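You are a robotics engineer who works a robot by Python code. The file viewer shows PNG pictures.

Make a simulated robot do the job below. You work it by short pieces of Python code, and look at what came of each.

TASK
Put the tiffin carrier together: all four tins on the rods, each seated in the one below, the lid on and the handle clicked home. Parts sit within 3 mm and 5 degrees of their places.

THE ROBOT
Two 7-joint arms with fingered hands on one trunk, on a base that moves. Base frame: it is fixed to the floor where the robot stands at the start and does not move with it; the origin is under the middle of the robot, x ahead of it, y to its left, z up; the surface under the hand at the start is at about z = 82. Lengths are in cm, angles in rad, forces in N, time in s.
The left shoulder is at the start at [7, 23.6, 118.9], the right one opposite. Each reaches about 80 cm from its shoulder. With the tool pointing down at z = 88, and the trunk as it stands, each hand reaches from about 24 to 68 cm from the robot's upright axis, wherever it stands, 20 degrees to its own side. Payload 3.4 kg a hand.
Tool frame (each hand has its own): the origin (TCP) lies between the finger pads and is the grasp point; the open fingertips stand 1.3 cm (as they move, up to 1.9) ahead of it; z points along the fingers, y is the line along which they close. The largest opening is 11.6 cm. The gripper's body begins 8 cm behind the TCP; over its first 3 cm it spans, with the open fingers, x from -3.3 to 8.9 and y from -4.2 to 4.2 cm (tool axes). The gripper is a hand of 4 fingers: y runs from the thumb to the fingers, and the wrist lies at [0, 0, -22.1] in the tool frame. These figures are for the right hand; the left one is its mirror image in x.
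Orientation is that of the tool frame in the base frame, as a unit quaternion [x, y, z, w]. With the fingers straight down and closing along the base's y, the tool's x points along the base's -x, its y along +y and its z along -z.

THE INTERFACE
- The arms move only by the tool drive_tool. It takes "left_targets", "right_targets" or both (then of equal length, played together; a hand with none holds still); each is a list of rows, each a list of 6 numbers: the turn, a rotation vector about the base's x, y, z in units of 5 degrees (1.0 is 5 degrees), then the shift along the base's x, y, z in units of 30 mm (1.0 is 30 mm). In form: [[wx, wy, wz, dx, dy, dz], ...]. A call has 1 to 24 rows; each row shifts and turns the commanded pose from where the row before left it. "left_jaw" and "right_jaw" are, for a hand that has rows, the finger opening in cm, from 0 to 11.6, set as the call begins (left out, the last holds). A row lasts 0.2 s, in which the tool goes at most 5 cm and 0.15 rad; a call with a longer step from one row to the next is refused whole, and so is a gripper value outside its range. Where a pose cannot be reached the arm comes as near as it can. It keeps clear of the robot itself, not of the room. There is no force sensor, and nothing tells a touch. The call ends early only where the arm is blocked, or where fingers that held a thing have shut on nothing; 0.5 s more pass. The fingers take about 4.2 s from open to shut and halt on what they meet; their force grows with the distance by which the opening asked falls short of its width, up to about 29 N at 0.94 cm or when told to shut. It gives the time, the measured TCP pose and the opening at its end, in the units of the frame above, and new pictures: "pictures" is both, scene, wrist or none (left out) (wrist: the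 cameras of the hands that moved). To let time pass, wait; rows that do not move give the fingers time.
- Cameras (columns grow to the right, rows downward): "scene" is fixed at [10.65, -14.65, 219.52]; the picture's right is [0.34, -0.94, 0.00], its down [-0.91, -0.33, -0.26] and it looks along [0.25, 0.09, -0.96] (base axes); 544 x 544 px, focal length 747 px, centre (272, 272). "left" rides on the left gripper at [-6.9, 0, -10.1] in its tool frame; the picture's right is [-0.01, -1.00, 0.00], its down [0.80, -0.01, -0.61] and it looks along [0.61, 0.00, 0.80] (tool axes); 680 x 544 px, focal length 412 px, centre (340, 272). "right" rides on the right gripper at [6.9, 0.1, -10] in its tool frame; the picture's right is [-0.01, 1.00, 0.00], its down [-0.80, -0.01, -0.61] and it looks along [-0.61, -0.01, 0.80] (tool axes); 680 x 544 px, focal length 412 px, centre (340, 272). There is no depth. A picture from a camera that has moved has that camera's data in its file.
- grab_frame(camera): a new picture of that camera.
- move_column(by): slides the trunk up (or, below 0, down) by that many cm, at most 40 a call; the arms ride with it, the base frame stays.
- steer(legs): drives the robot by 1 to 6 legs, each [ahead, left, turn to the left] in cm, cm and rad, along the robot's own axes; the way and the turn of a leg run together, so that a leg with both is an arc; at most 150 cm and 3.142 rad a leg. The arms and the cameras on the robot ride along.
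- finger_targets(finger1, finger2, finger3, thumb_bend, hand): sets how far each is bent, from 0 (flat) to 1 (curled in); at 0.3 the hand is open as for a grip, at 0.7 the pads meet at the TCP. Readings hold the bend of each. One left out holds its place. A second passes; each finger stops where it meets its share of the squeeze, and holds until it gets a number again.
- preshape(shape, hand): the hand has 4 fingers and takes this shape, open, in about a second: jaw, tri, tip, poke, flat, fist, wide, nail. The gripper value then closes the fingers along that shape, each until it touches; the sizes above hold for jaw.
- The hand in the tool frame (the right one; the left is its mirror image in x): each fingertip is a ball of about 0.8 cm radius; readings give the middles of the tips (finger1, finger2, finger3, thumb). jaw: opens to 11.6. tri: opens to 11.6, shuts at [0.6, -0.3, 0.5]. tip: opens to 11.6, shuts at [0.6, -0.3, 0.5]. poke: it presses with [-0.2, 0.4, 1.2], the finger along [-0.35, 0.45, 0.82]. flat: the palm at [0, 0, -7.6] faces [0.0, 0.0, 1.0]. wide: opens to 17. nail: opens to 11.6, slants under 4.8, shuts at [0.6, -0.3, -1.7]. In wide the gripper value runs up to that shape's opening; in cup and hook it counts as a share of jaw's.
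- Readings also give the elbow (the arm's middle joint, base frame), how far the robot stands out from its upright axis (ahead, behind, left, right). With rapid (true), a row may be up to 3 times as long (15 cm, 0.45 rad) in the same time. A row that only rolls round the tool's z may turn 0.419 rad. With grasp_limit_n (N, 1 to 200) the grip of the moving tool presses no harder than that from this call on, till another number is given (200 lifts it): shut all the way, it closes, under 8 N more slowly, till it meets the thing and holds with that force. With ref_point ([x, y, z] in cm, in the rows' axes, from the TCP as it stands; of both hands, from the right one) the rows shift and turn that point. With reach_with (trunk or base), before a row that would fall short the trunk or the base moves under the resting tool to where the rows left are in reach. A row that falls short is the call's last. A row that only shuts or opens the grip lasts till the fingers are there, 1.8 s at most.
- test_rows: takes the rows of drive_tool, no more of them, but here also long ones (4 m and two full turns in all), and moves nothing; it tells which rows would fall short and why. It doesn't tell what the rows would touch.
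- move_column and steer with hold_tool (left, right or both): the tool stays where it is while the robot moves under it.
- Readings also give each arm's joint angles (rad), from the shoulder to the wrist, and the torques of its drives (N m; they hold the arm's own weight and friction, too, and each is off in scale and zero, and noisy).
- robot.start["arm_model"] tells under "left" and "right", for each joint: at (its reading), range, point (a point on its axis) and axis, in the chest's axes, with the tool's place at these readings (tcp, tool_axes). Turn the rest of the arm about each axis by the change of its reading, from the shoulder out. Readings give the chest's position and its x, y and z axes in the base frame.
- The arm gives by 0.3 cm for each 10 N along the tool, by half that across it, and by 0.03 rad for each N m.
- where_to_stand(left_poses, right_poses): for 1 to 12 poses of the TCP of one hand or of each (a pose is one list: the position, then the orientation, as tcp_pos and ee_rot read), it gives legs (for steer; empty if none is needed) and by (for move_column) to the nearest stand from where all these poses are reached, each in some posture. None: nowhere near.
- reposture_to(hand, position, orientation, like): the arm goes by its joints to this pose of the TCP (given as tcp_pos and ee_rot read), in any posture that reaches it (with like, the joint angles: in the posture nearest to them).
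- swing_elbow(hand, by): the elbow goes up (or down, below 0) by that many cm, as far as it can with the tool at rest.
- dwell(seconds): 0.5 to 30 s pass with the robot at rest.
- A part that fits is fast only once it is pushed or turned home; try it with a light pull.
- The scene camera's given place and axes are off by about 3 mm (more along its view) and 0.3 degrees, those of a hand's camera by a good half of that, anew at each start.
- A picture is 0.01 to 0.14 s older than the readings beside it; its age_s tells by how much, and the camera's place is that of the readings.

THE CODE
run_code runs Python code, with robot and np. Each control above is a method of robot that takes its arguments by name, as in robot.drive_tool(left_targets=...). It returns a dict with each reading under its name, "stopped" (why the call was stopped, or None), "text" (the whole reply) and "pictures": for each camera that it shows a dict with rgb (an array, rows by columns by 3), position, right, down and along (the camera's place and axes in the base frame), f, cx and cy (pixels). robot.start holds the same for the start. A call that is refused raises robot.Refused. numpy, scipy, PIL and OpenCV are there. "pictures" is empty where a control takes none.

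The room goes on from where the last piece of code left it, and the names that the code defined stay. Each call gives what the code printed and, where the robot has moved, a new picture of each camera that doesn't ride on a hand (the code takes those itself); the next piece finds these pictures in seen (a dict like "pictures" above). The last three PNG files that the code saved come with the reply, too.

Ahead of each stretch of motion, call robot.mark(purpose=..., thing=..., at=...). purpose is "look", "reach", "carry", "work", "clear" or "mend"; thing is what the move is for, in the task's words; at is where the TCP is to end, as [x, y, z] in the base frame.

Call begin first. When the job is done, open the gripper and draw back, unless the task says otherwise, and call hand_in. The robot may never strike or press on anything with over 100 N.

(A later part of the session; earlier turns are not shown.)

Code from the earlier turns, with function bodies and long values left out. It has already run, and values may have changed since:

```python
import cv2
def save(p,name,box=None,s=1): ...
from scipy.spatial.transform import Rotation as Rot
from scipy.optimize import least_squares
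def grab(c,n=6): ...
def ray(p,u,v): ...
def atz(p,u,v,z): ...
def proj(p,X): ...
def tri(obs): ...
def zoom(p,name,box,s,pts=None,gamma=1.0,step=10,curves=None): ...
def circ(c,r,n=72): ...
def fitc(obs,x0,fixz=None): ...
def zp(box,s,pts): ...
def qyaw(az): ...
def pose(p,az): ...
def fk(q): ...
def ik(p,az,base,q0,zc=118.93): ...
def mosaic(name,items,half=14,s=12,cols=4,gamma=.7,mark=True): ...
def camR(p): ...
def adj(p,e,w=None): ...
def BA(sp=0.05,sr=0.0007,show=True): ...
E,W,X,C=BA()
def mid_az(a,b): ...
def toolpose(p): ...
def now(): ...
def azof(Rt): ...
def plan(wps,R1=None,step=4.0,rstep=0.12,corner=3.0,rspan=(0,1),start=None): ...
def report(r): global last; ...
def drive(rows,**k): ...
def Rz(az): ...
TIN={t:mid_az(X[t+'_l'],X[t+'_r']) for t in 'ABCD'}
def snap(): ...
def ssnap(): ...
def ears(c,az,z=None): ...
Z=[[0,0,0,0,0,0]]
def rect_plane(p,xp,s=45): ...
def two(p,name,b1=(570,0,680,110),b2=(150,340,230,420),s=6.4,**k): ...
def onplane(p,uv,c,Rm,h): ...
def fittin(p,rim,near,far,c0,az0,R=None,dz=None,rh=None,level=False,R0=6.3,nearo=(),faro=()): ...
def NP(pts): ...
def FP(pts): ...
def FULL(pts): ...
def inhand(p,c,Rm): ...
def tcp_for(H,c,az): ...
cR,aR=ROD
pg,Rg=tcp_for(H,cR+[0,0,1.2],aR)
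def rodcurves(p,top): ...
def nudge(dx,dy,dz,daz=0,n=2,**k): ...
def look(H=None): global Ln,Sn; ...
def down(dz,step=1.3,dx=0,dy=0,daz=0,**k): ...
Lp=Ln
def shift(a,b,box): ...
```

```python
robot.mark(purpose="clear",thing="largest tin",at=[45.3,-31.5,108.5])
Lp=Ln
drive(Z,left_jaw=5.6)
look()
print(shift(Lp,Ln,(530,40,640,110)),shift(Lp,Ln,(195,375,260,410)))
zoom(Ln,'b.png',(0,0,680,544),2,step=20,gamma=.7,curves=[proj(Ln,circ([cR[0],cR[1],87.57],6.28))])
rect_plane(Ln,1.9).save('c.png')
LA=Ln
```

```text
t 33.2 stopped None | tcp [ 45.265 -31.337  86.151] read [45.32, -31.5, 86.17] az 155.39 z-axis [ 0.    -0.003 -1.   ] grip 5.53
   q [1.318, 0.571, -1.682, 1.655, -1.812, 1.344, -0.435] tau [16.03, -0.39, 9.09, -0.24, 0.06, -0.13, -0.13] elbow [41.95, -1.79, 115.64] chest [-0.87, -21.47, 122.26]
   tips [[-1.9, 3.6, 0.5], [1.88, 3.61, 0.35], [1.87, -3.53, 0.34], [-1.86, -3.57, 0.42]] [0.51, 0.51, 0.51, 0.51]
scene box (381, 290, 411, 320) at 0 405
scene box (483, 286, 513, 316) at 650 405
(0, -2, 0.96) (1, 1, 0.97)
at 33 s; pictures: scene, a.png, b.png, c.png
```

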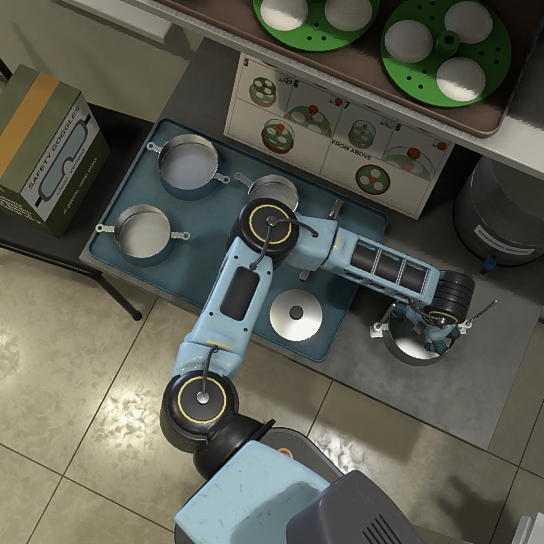

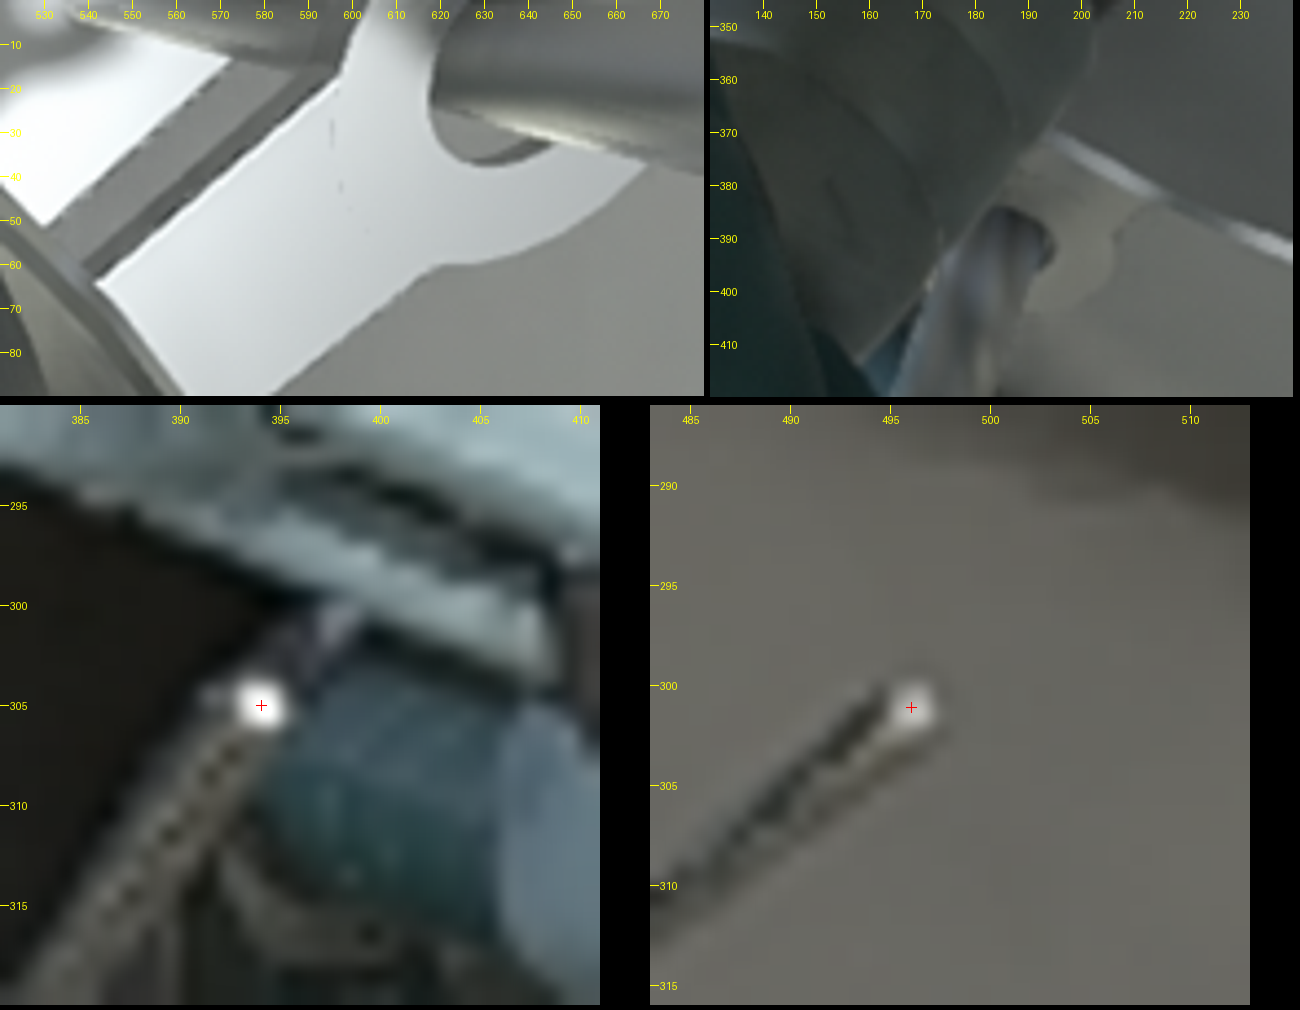

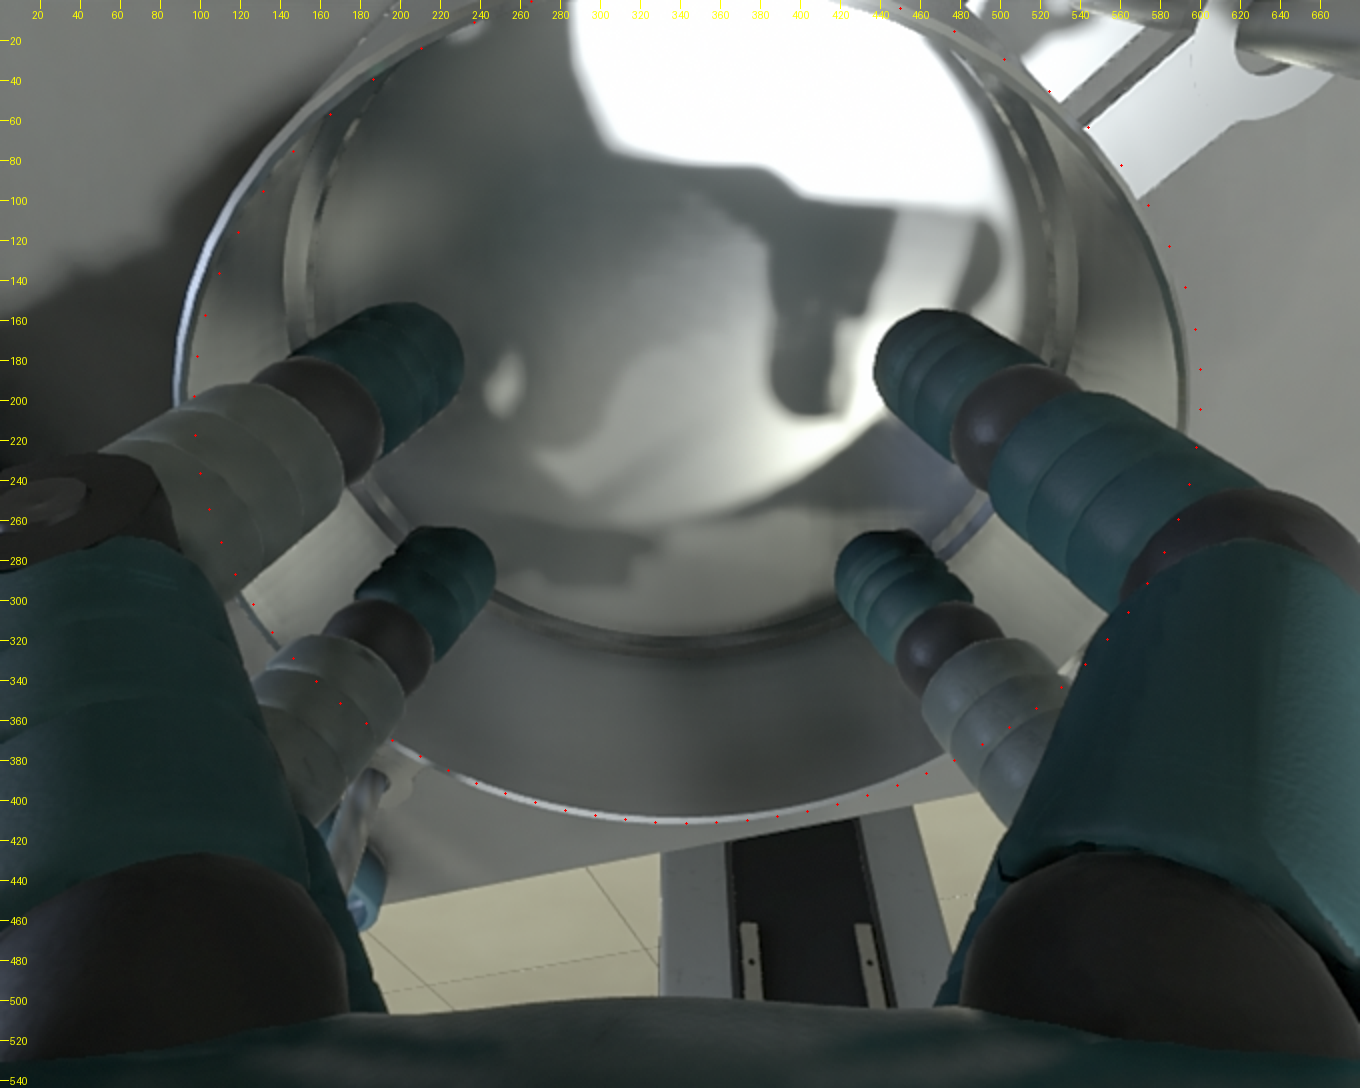

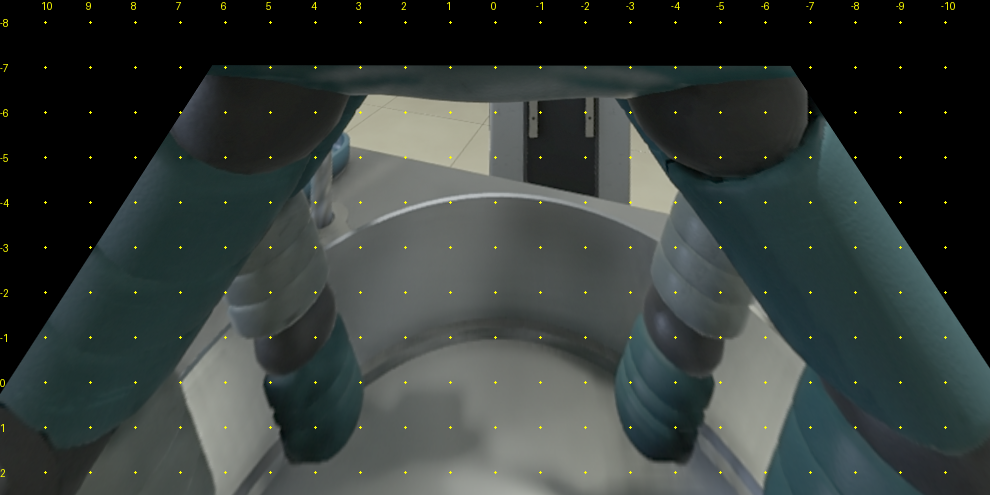

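```python
drive([[0,0,0,0,0,.5],[0,0,0,0,0,1.0],[0,0,0,0,0,1.3],[0,0,0,0,0,1.3],[0,0,0,0,0,1.3],[0,0,0,0,0,1.0],[0,0,0,0,0,.6]])
Ltop=snap()
cB,aB=TIN['B']
robot.mark(purpose="reach",thing="second largest tin",at=[float(cB[0]),float(cB[1]),86.0])
rows=plan([[45.3,-31.5,109],[49,-13,108],[cB[0],cB[1],98],[cB[0],cB[1],90.5]],Rz(aB+44),corner=4,rspan=(.1,.85))
t=robot.test_rows(left_targets=rows)['text'];print(len(rows),t)
if 'every row' in t:
    drive(rows,left_jaw=13.2)
    Ln=snap();Sn=ssnap()
    zoom(Ln,'a.png',(0,0,680,544),2,step=20,gamma=.8,pts=proj(Ln,ears(cB,aB)),curves=[proj(Ln,circ([cB[0],cB[1],87.55],5.78))])
    zoom(Sn,'b.png',(350,280,510,380),8,gamma=.8,pts=proj(Sn,[X['rod1t'],X['rod2t']]),curves=[proj(Sn,circ([cR[0],cR[1],87.6],6.28))])
    zoom(Ltop,'c.png',(0,0,680,544),2,step=20,gamma=.8,pts=proj(Ltop,[X['rod1t'],X['rod2t']]),curves=[proj(Ltop,circ([cR[0],cR[1],87.6],6.28))])
```

```text
t 35.2 stopped None | tcp [ 45.313 -31.343 107.179] read [45.34, -31.38, 107.1] az 155.35 z-axis [ 0.001 -0.002 -1.   ] grip 5.57
   q [1.635, 0.609, -1.431, 1.745, -1.489, 1.731, -0.412] tau [17.09, -0.39, 9.61, -1.16, 0.14, 0.0, -0.05] elbow [42.66, -1.27, 124.33] chest [-0.76, -21.47, 122.28]
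   tips [[-1.9, 3.6, 0.5], [1.88, 3.61, 0.35], [1.87, -3.53, 0.34], [-1.73, -3.59, 0.42]] [0.51, 0.51, 0.51, 0.51]
18 every row is in reach
left fingertips at the last pose, as now bent (base frame): [[64.6, 20.7, 90.0], [62.2, 23.6, 90.1], [56.6, 19.2, 90.1], [58.9, 16.2, 90.1]]
t 39.9 stopped None | tcp [60.488 20.045 90.294] read [60.57, 19.94, 90.43] az 128.32 z-axis [-0.003  0.002 -1.   ] grip 13.27
   q [1.225, 1.504, -1.52, 1.168, -1.477, 1.292, -2.381] tau [8.23, 4.75, 8.56, -0.73, 0.08, -0.06, 0.05] elbow [31.0, 19.56, 120.84] chest [-0.77, -21.32, 122.39]
   tips [[-1.94, 7.36, -0.01], [1.89, 7.28, -0.07], [1.89, -7.41, -0.06], [-1.83, -7.43, -0.03]] [0.22, 0.22, 0.22, 0.31]
at 40 s; pictures: scene, a.png, b.png, c.png
```

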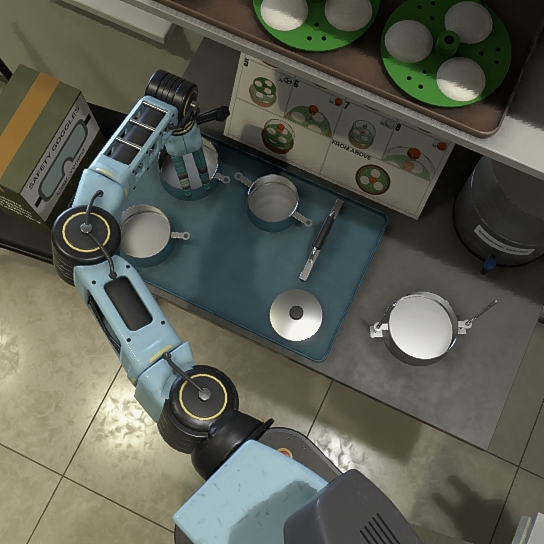

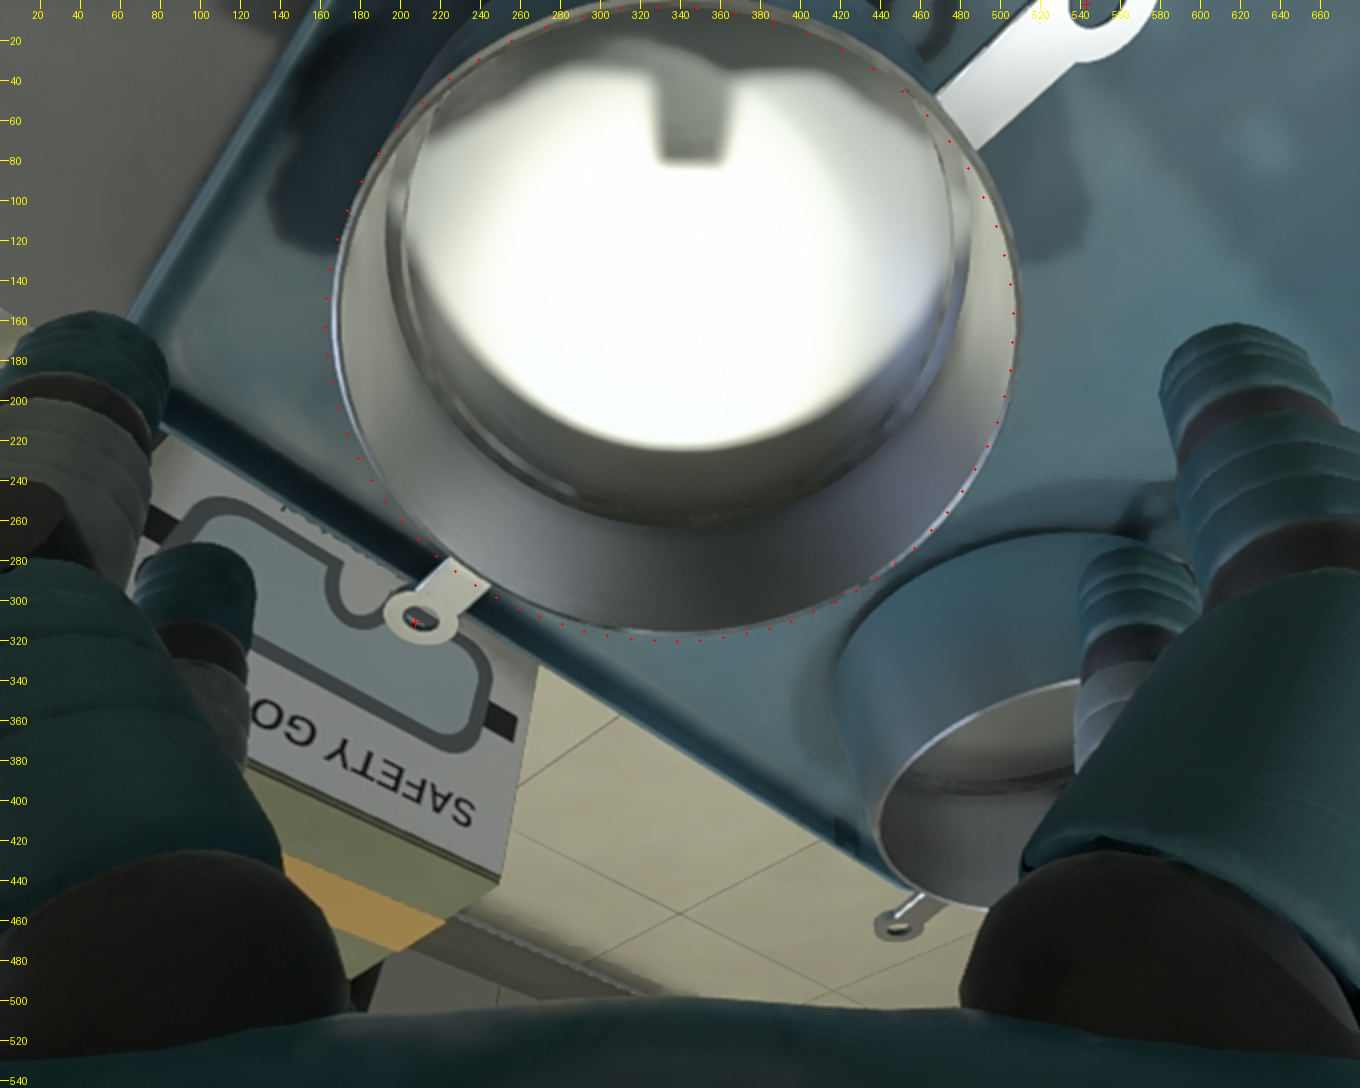

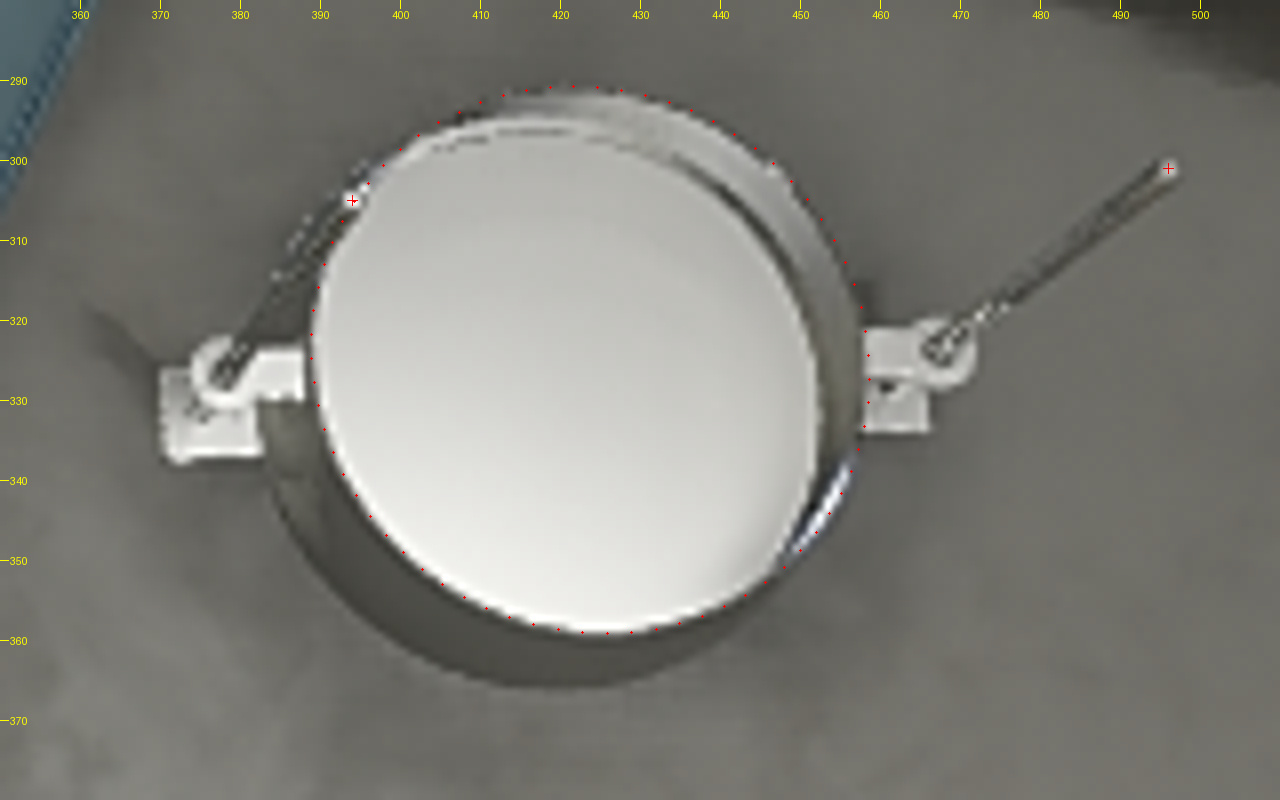

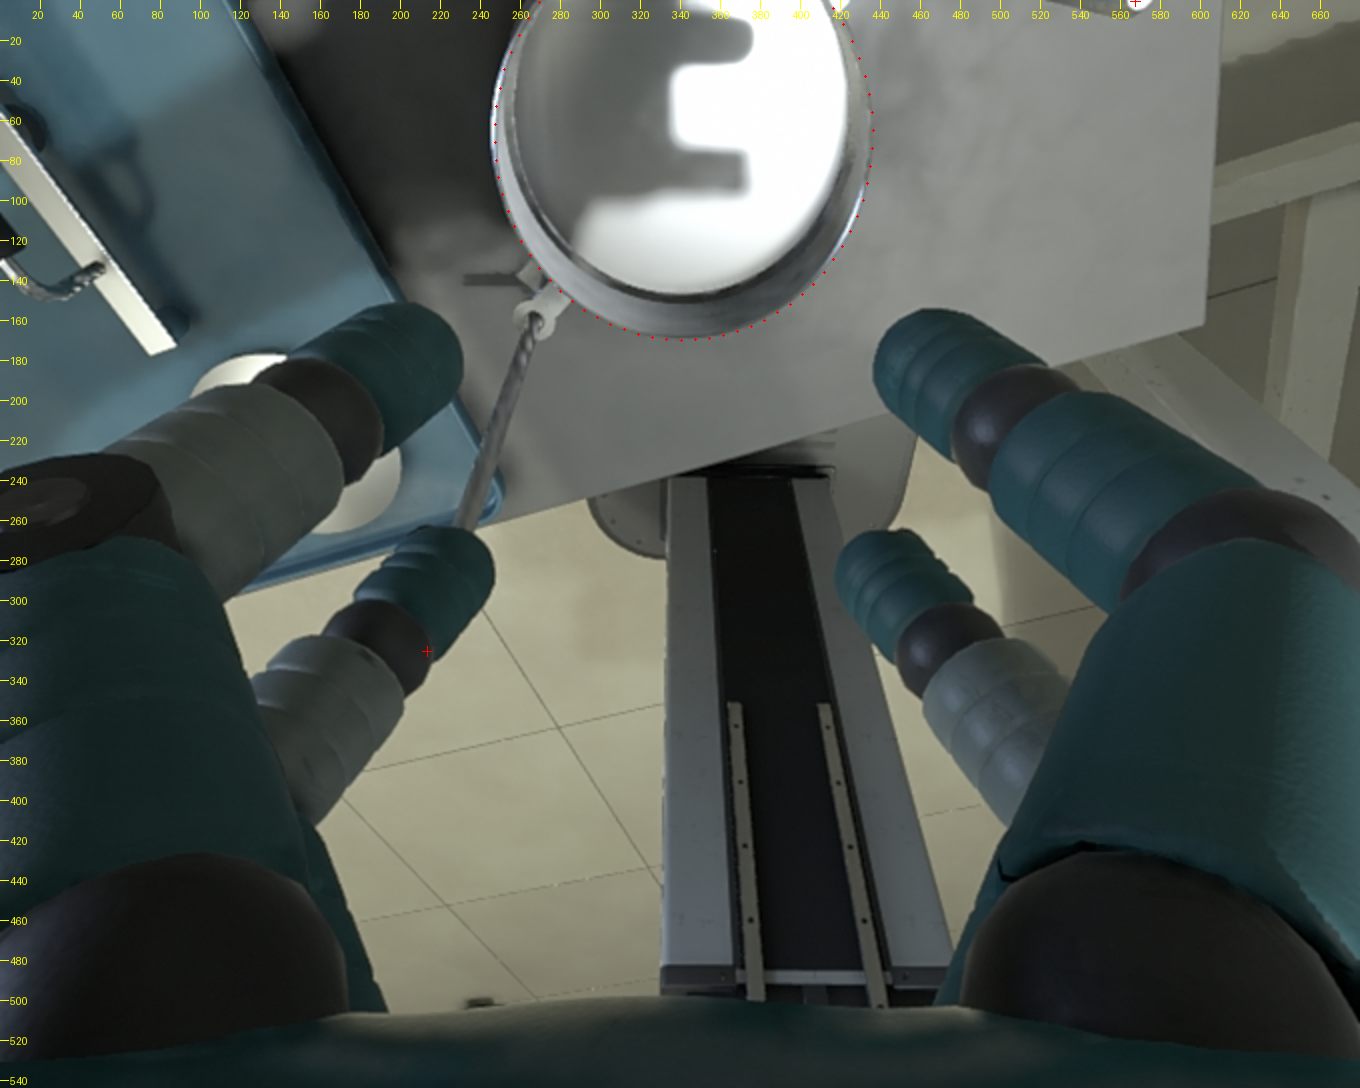

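```python
down(4.4,step=1.6)
Lp=snap()
drive(Z,left_jaw=10.4,grasp_limit_n=12)
Lq=snap()
robot.mark(purpose="carry",thing="second largest tin",at=[45.3,-31.7,90.8])
drive([[0,0,0,0,0,.08],[0,0,0,0,0,.14],[0,0,0,0,0,.14]])
Ln=snap()
print(shift(Lp,Lq,(540,30,640,100)),shift(Lp,Lq,(250,370,430,420)),shift(Lq,Ln,(540,30,640,100)),shift(Lq,Ln,(250,370,430,420)))
zoom(Lp,'a.png',(0,0,680,544),2,step=20,gamma=.8)
zoom(Ln,'b.png',(0,0,680,544),2,step=20,gamma=.8)
two(Ln,'c.png')
```

```text
t 41.3 stopped None | tcp [60.669 20.021 86.184] read [60.56, 19.89, 86.11] az 128.29 z-axis [-0.005  0.    -1.   ] grip 13.27
   q [1.138, 1.44, -1.559, 1.091, -1.424, 1.178, -2.409] tau [9.34, 4.96, 8.02, -1.82, 0.07, 0.0, -0.07] elbow [31.98, 19.0, 119.96] chest [-0.77, -21.32, 122.39]
   tips [[-1.94, 7.36, -0.01], [1.89, 7.28, -0.07], [1.89, -7.41, -0.06], [-1.83, -7.43, -0.03]] [0.22, 0.22, 0.22, 0.31]
t 42.4 stopped None | tcp [60.621 19.939 86.104] read [60.6, 19.88, 86.09] az 128.26 z-axis [-0.004  0.003 -1.   ] grip 11.09
   q [1.138, 1.44, -1.559, 1.089, -1.424, 1.182, -2.409] tau [8.62, 4.42, 6.96, -1.37, 0.12, 0.03, -0.04] elbow [31.98, 19.0, 119.96] chest [-0.79, -21.35, 122.4]
   tips [[-1.92, 6.48, 0.43], [2.02, 6.59, 0.46], [1.87, -6.47, 0.37], [-1.91, -6.35, 0.4]] [0.31, 0.3, 0.31, 0.32]
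t 43.6 stopped None | tcp [60.693 19.994 87.23 ] read [60.61, 19.78, 87.18] az 128.30 z-axis [-0.005  0.002 -1.   ] grip 11.06
   q [1.155, 1.459, -1.543, 1.115, -1.44, 1.208, -2.398] tau [9.9, 5.46, 8.71, -1.14, 0.17, -0.04, -0.01] elbow [31.94, 18.94, 119.97] chest [-0.72, -21.29, 122.39]
   tips [[-1.92, 6.48, 0.43], [2.02, 6.59, 0.46], [1.87, -6.47, 0.37], [-1.91, -6.35, 0.4]] [0.31, 0.3, 0.31, 0.32]
(-11, 2, 0.99) (-1, -1, 0.98) (0, 0, 0.99) (2, -1, 0.75)
at 44 s; pictures: scene, a.png, b.png, c.png
```

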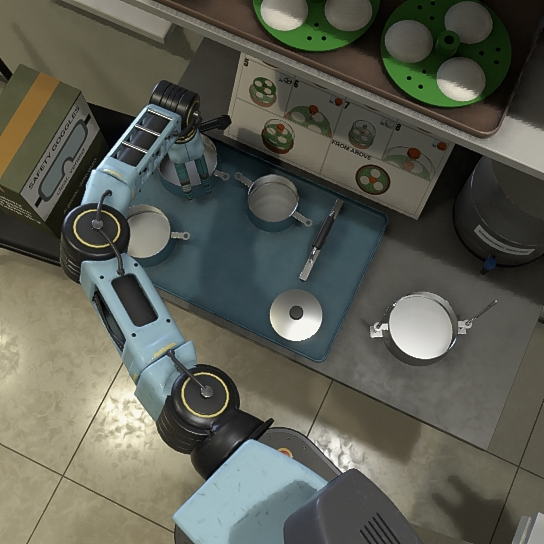

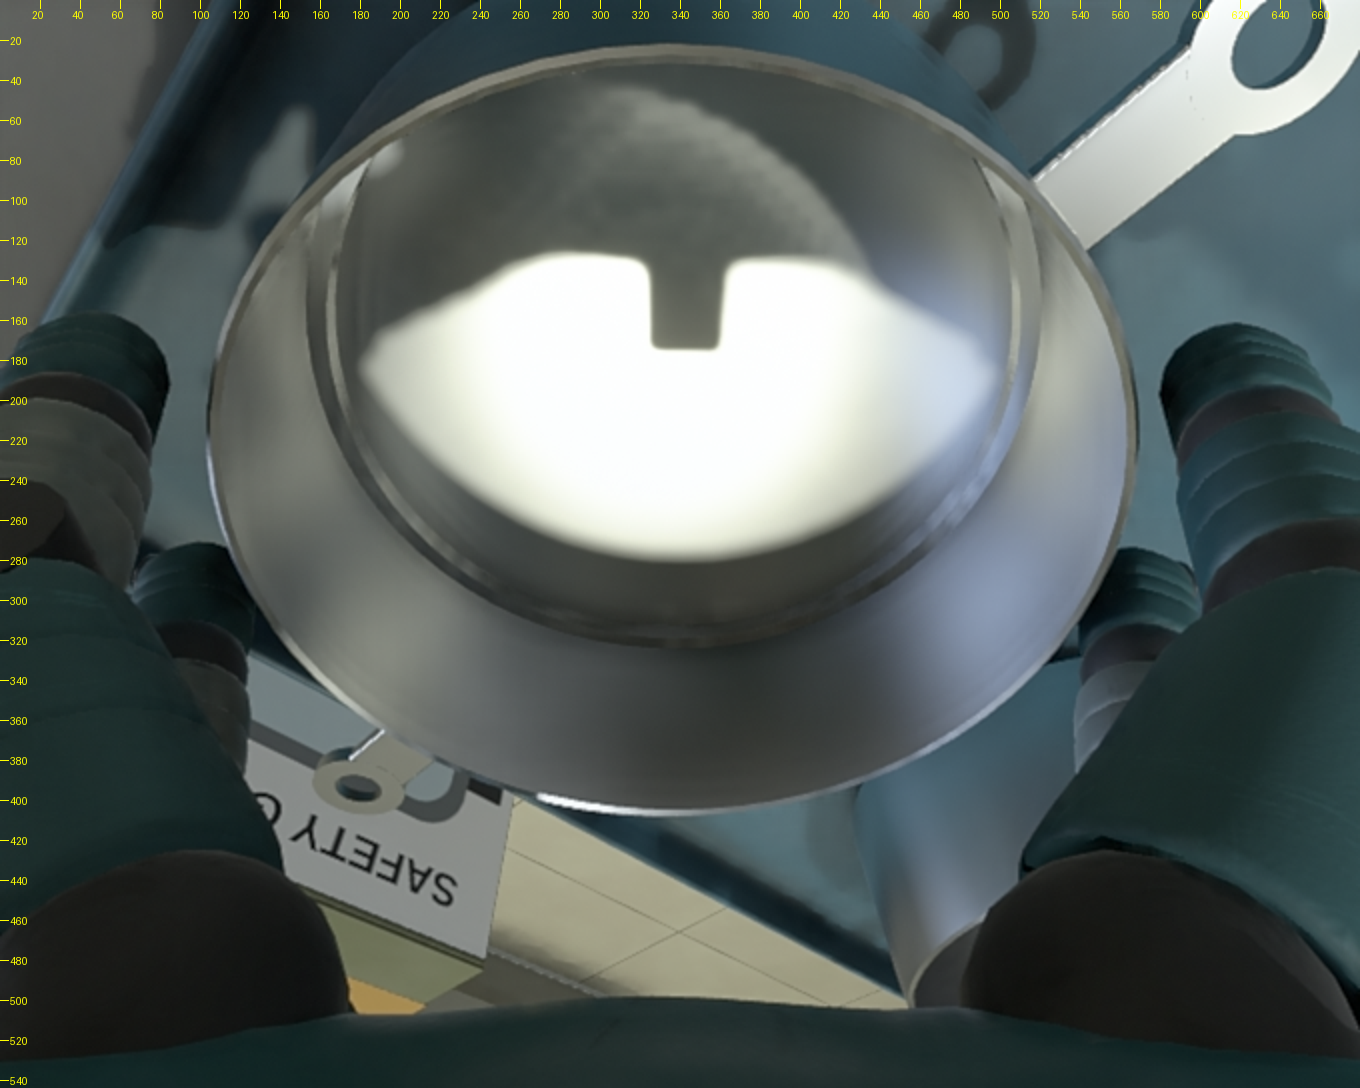

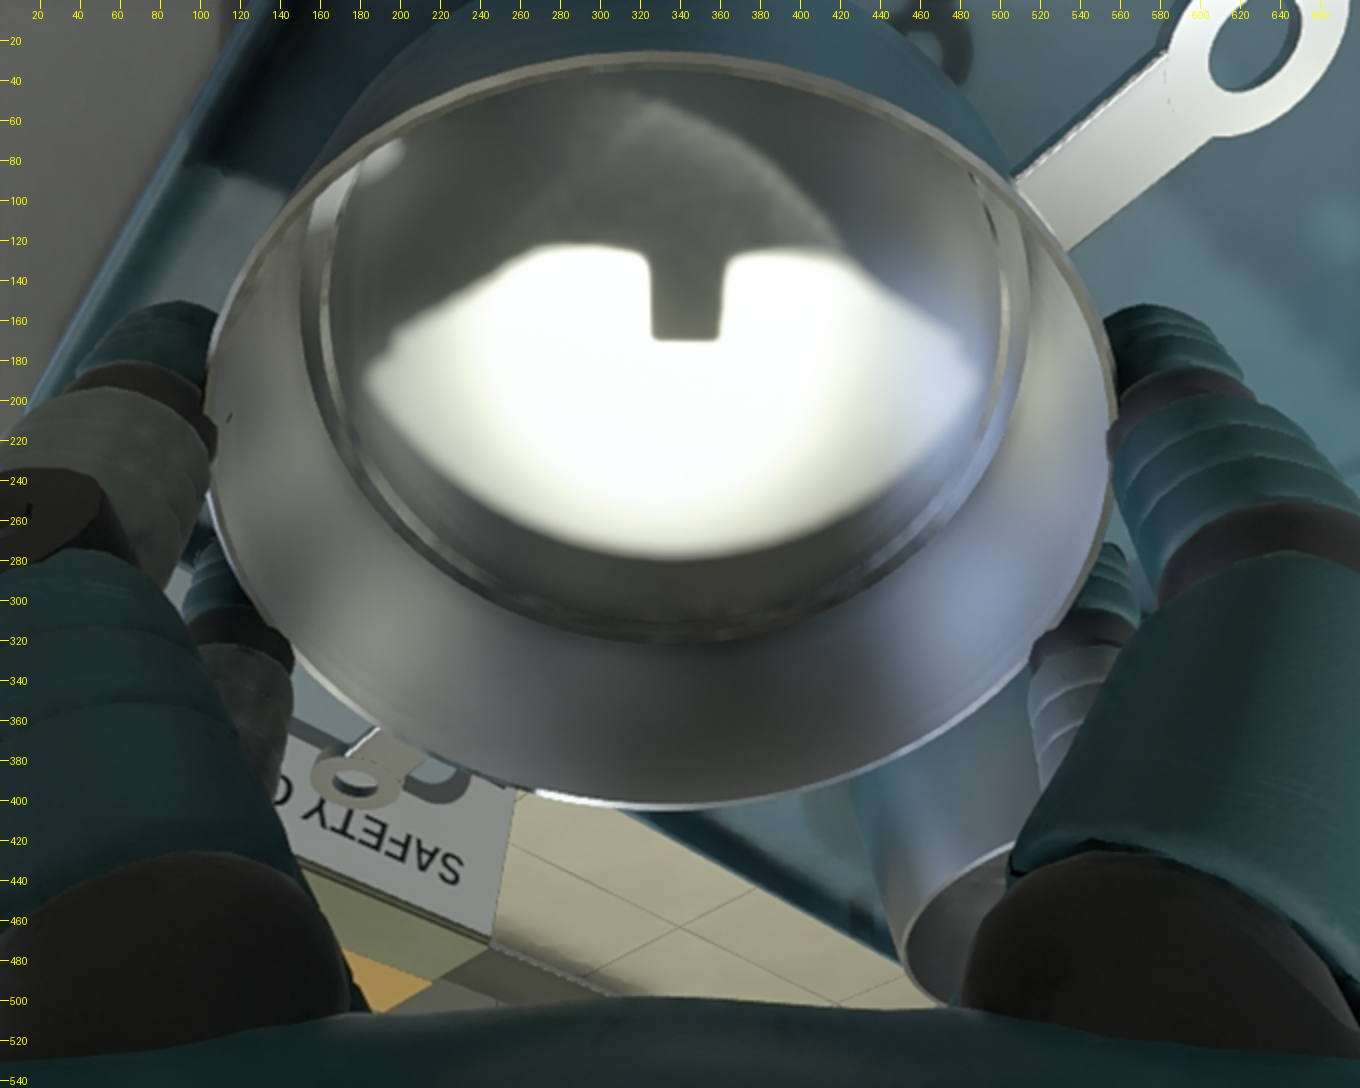

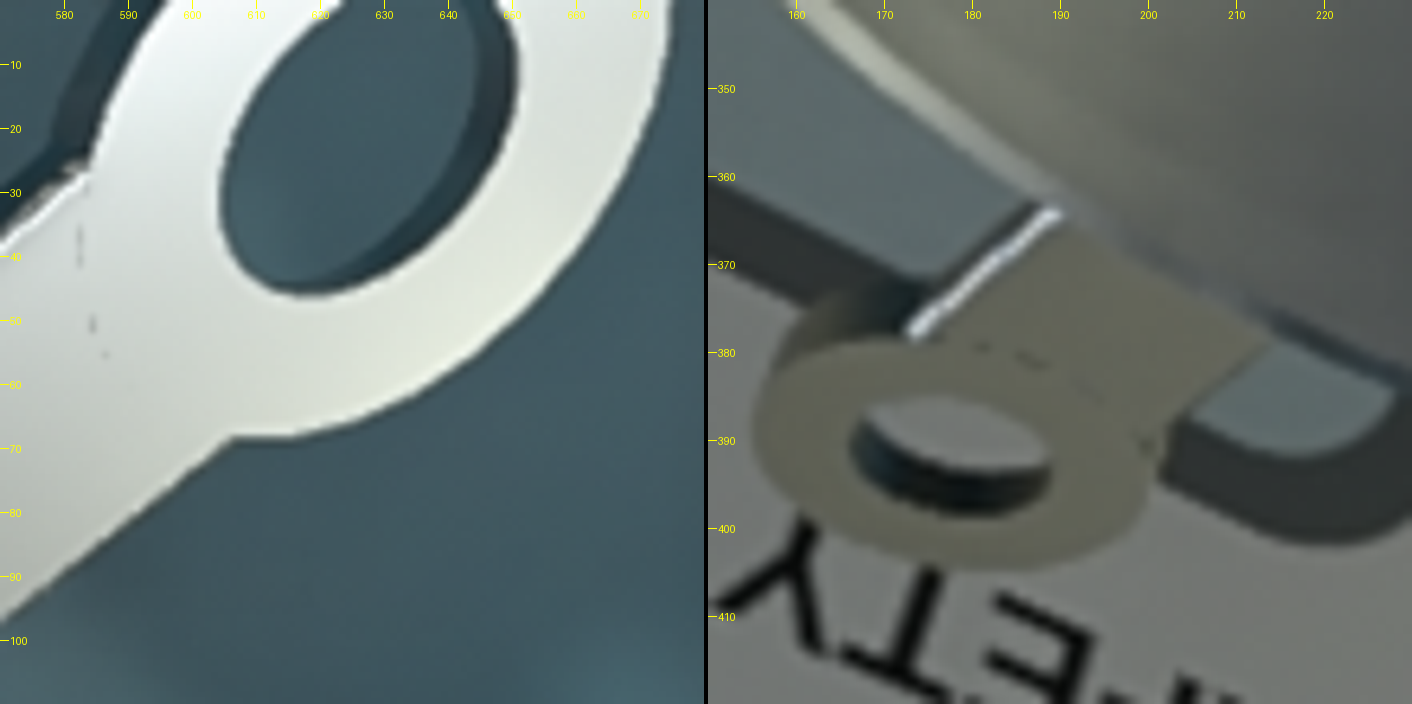

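```python
fittin(Lp,FULL([(206,420),(245,265),(315,177),(480,78),(680,43),(900,88),(1032,180),(1086,250),(1139,420),(1078,617),(860,785),(660,816),(435,759),(330,695),(255,605)]),
  FULL([(1231,58),(1260,90),(1300,68),(1324,22),(1243,22)]),FULL([(335,783),(381,791),(362,802),(354,774)]),cB,aB,level=True,R0=5.8)
rimB=FULL([(204,400),(220,313),(295,192),(460,89),(660,50),(880,92),(1015,181),(1068,252),(1105,322),(1118,400),(1060,612),(1030,657),(845,780),(660,811),(430,755),(295,655)])
nB=NP([(219,200),(250,95),(343,0),(308,297),(400,268),(480,190),(520,70),(498,0)]);fB=FP([(849,440),(1053,468),(970,518),(935,396),(890,492),(1020,420)])
cT,RT=fittin(Ln,rimB,nB,fB,cB+[0,0,1],aB,dz=.58,rh=.415,R0=5.8)
```

```text
tin c [60.777 19.898 87.217] tilt [0.031 0.064] az 84.17 R,dz,rh,ro [5.815 0.556 0.407 0.83 ] rms 0.89 sd [0.008 0.009 0.01 ] [0.089 0.098 0.063]
tin c [60.853 19.97  88.124] tilt [ 0.114 -0.272] az 84.22 R,dz,rh,ro [5.79  0.571 0.415 0.83 ] rms 1.14 sd [0.007 0.009 0.011] [0.111 0.162 0.068]
at 44 s; pictures: none, as the robot has not moved
```

```python
pgA,RgA=pg.copy(),Rg.copy()
H=inhand(Ln,cT,RT);print(H[0])
pg,Rg=tcp_for(H,cR+[0,0,.9],aR);print(pg,azof(Rg),Rg[:,2])
CMD=np.array([15.29,51.363,0]); CAZ=-27.2   # commanded offset from the pose at which tin A was aligned
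def drive(rows,**k):
    global CMD,CAZ
    r=robot.drive_tool(left_targets=rows,**k);report(r)
    s=np.sum(rows,0);CMD=CMD+3*s[3:];CAZ+=5*s[2]
    if r['stopped']: print(r['text'])
    return r
Lh=Ln
drive([[0,0,0,-.02,0,.3],[0,0,0,-.08,0,.55],[0,0,0,-.15,-.05,.6],[0,0,0,-.15,-.1,.45]])
Ln=snap();s1=shift(Lh,Ln,(540,30,640,100));print(s1)
def to_rods(way,zt):
    p0,R0_=now()
    xy=p0[:2]-CMD[:2]+(pg-pgA)[:2]
    daz=-CAZ+azof(Rg)-azof(RgA)
    print('goal',xy,azof(R0_)+daz)
    rows=plan(way+[[xy[0],xy[1],110.4],[xy[0],xy[1],zt]],Rot.from_euler('z',daz,degrees=True).as_matrix()@R0_,step=3.3,corner=3,rspan=(.1,.8))
    t=robot.test_rows(left_targets=rows)['text'];print(len(rows),t)
    if 'every row' in t: drive(rows)
if max(abs(s1[0]),abs(s1[1]))<=2:
    to_rods([[47,-9,110.4]],pg[2])
    look();print(shift(Lh,Ln,(540,40,640,100)))
    zoom(Ln,'b.png',(0,0,680,544),2,step=20,gamma=.8)
else: zoom(Ln,'b.png',(0,0,680,544),2,step=20,gamma=.8)
```

```text
[-0.113  0.108 -0.896]
[ 45.142 -31.728 104.657] 156.0173878319274 [-0.008 -0.005 -1.   ]
t 44.8 stopped None | tcp [59.339 19.5   92.873] read [59.42, 19.53, 92.96] az 128.20 z-axis [-0.003  0.004 -1.   ] grip 11.05
   q [1.227, 1.581, -1.461, 1.288, -1.506, 1.347, -2.33] tau [9.21, 4.6, 9.77, -1.2, 0.21, 0.01, -0.07] elbow [29.56, 20.58, 121.55] chest [-0.76, -21.3, 122.39]
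   tips [[-1.92, 6.48, 0.43], [2.02, 6.59, 0.46], [1.87, -6.47, 0.37], [-1.91, -6.35, 0.4]] [0.31, 0.3, 0.31, 0.32]
(-1, 1, 0.99)
goal [ 45.24  -31.633] 155.52280708480583
21 every row is in reach
left fingertips at the last pose, as now bent (base frame): [[49.7, -26.6, 104.2], [46.2, -24.9, 104.2], [40.8, -36.9, 104.2], [44.3, -38.3, 104.2]]
t 50.5 stopped None | tcp [ 45.273 -31.629 104.741] read [45.26, -31.74, 104.68] az 155.39 z-axis [-0.001  0.001 -1.   ] grip 11.06
   q [1.614, 0.606, -1.478, 1.749, -1.515, 1.681, -0.41] tau [17.63, 0.0, 10.77, -0.73, 0.11, 0.02, -0.03] elbow [42.63, -1.15, 123.44] chest [-0.8, -21.43, 122.23]
   tips [[-1.83, 6.41, 0.38], [2.02, 6.59, 0.46], [1.87, -6.47, 0.37], [-1.91, -6.35, 0.4]] [0.31, 0.3, 0.31, 0.32]
scene box (381, 290, 411, 320) at 0 405
scene box (483, 286, 513, 316) at 650 405
(0, 2, 0.87)
at 51 s; pictures: scene, a.png, b.png
```

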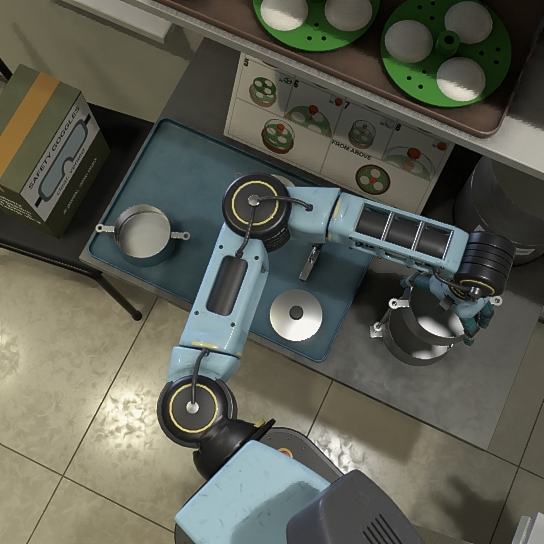

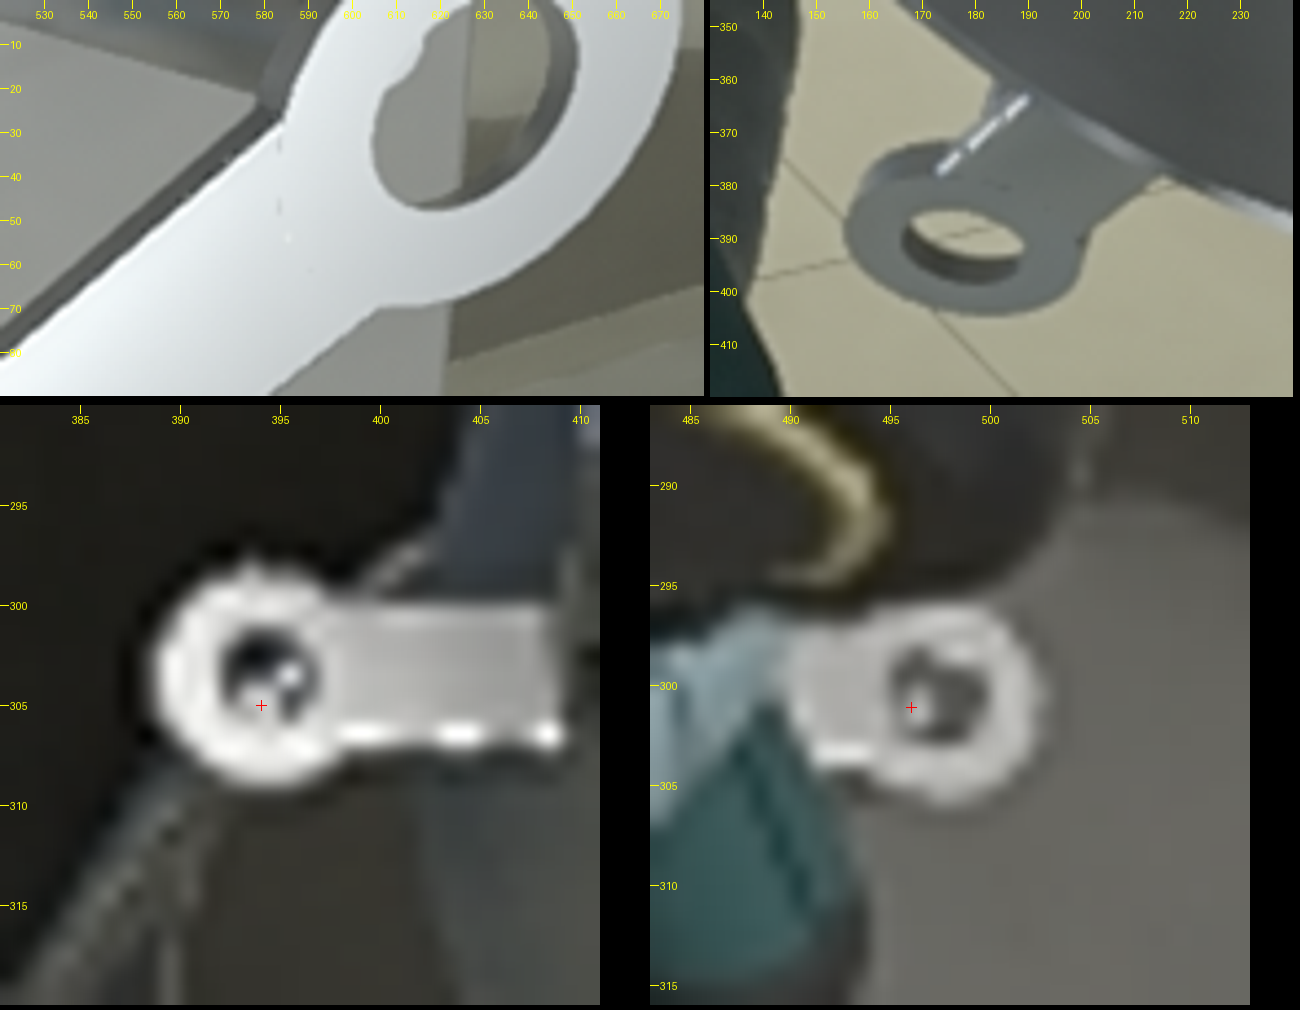

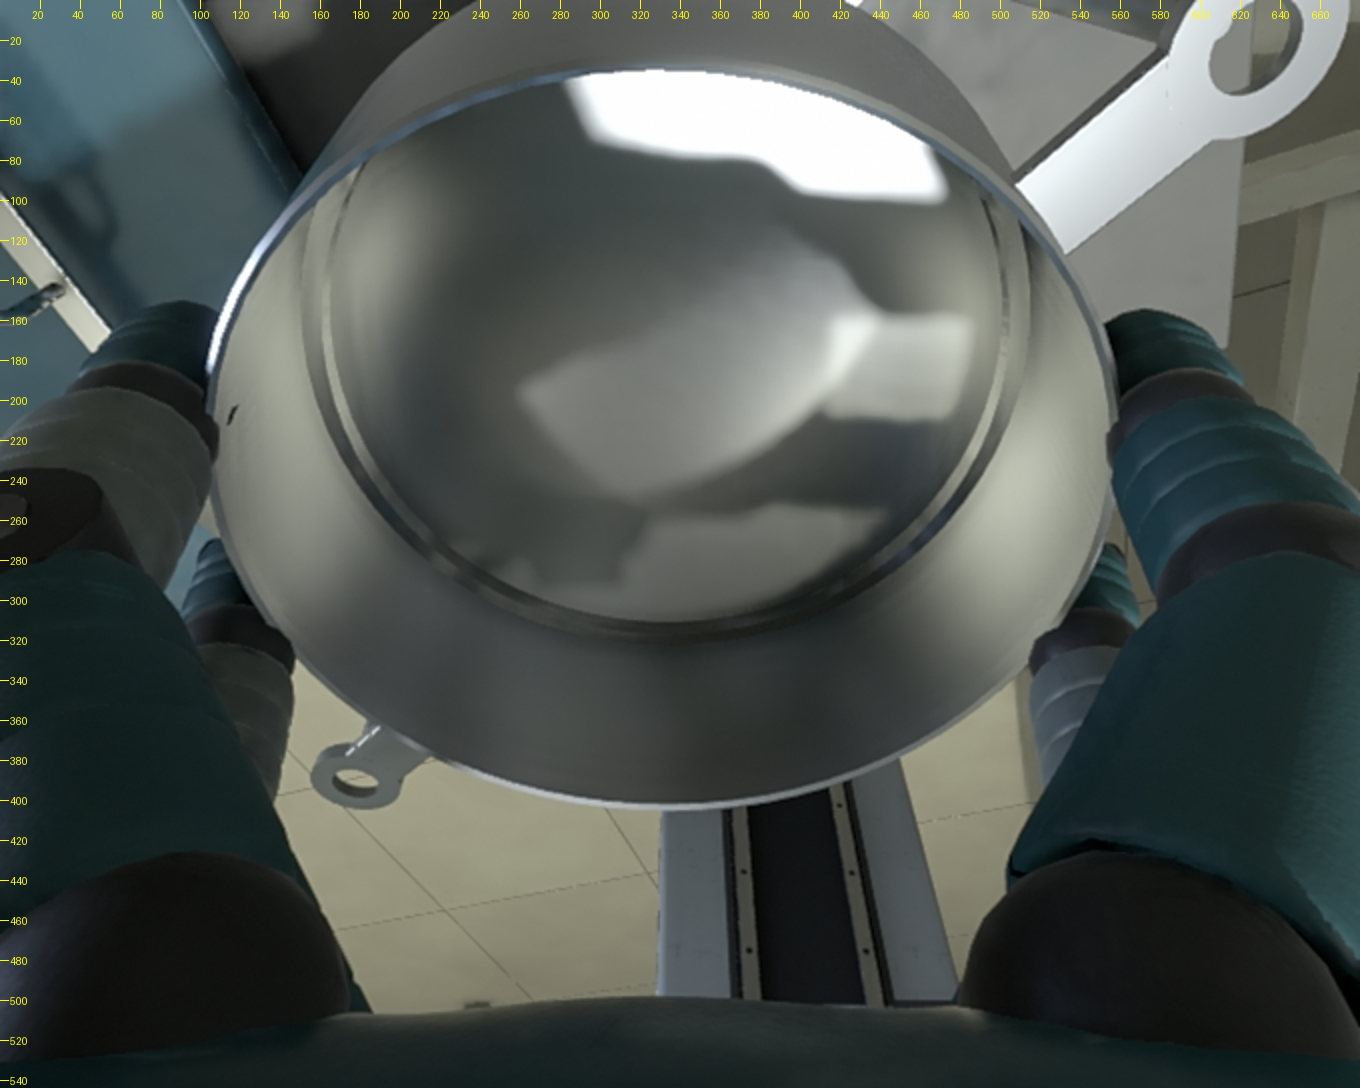

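```python
def offs(e1,e2,hfar,hnear,edge2=None,tip2=None,tip1=None):
    c,Rm=Ln['tp']+Ln['tR']@H[0],Ln['tR']@H[1]
    Ey=onplane(Ln,[hfar,hnear],c,Rm,0)@Rm.T+c
    def mv(x,P_): return Rot.from_euler('z',x[3]).apply(P_-c)+c+x[:3]
    def inv(x,P_): return Rot.from_euler('z',-x[3]).apply(P_-c-x[:3])+c
    def f(x):
        o=list(x/[.15,.15,.15,.004]);Q=mv(x,Ey)
        for q,e in zip(Q,(e1,e2)):
            if e is not None: o+=list((proj(Sn,q)-e)/.25)
        for k,tp in (('rod2t',tip2),('rod1t',tip1)):
            if tp is not None: o+=list((proj(Ln,inv(x,X[k]))-tp)/1.5)
        if edge2 is not None:
            d=ray(Ln,*edge2)[:2];d/=np.linalg.norm(d);w=(inv(x,X['rod2t'])-Ln['position'])[:2]
            o.append((abs(d[0]*w[1]-d[1]*w[0])-.3)/.02)
        return np.array(o)
    r=least_squares(f,np.zeros(4));Q=mv(r.x,Ey)
    d=Q-np.array([X['rod1t'],X['rod2t']]);m,a=mid_az(*Q)
    print('cam fix',r.x,'res',np.round(r.fun,1));print('e1',d[0],'e2',d[1],'mid',m-cR,'daz',a-aR)
    return m-cR,a-aR
def SP(i,x,y): return (381+x/20,290+(y-405)/20) if i==1 else (483+(x-650)/20,286+(y-405)/20)
def HN(x,y): return (520+x/4.4,y/4.4)
def HF(x,y): return (130+(x-710)/5.3,345+y/5.3)
d,da=offs(SP(1,268,677),SP(2,940,700),HF(963,246),HN(476,100),edge2=HN(255,96),tip2=HN(385,45))
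```

```text
cam fix [-0.168 -0.047 -0.169  0.002] res [-1.1 -0.3 -1.1  0.6  1.1 -0.6 -0.9 -0.2 -0.3  0.3  0.6]
e1 [0.043 0.051 0.838] e2 [-0.129  0.006  0.795] mid [-0.043  0.028  0.816] daz -0.6245850195497269
at 51 s; pictures: none, as the robot has not moved
```

```python
def thread(d,da):
    drive([[0,0,-da/5,-d[0]/3,-d[1]/3,-.05],[0,0,0,0,0,-.1],[0,0,0,0,0,-.15],[0,0,0,0,0,-.2],[0,0,0,0,0,-.2]])
Lp=Ln
thread(d,da);look();print(shift(Lp,Ln,(540,40,640,100)))
```

```text
t 52.3 stopped None | tcp [ 45.355 -31.816 102.545] read [45.35, -31.72, 102.54] az 156.53 z-axis [-0.005  0.    -1.   ] grip 11.12
   q [1.578, 0.607, -1.503, 1.754, -1.55, 1.644, -0.391] tau [16.9, 0.27, 10.41, -0.37, 0.11, -0.11, 0.08] elbow [42.83, -1.13, 122.58] chest [-0.8, -21.43, 122.23]
   tips [[-1.83, 6.41, 0.38], [2.02, 6.59, 0.46], [1.91, -6.63, 0.4], [-1.8, -6.45, 0.42]] [0.31, 0.3, 0.3, 0.32]
scene box (381, 290, 411, 320) at 0 405
scene box (483, 286, 513, 316) at 650 405
(0, 2, 0.96)
at 52 s; pictures: scene, a.png
```

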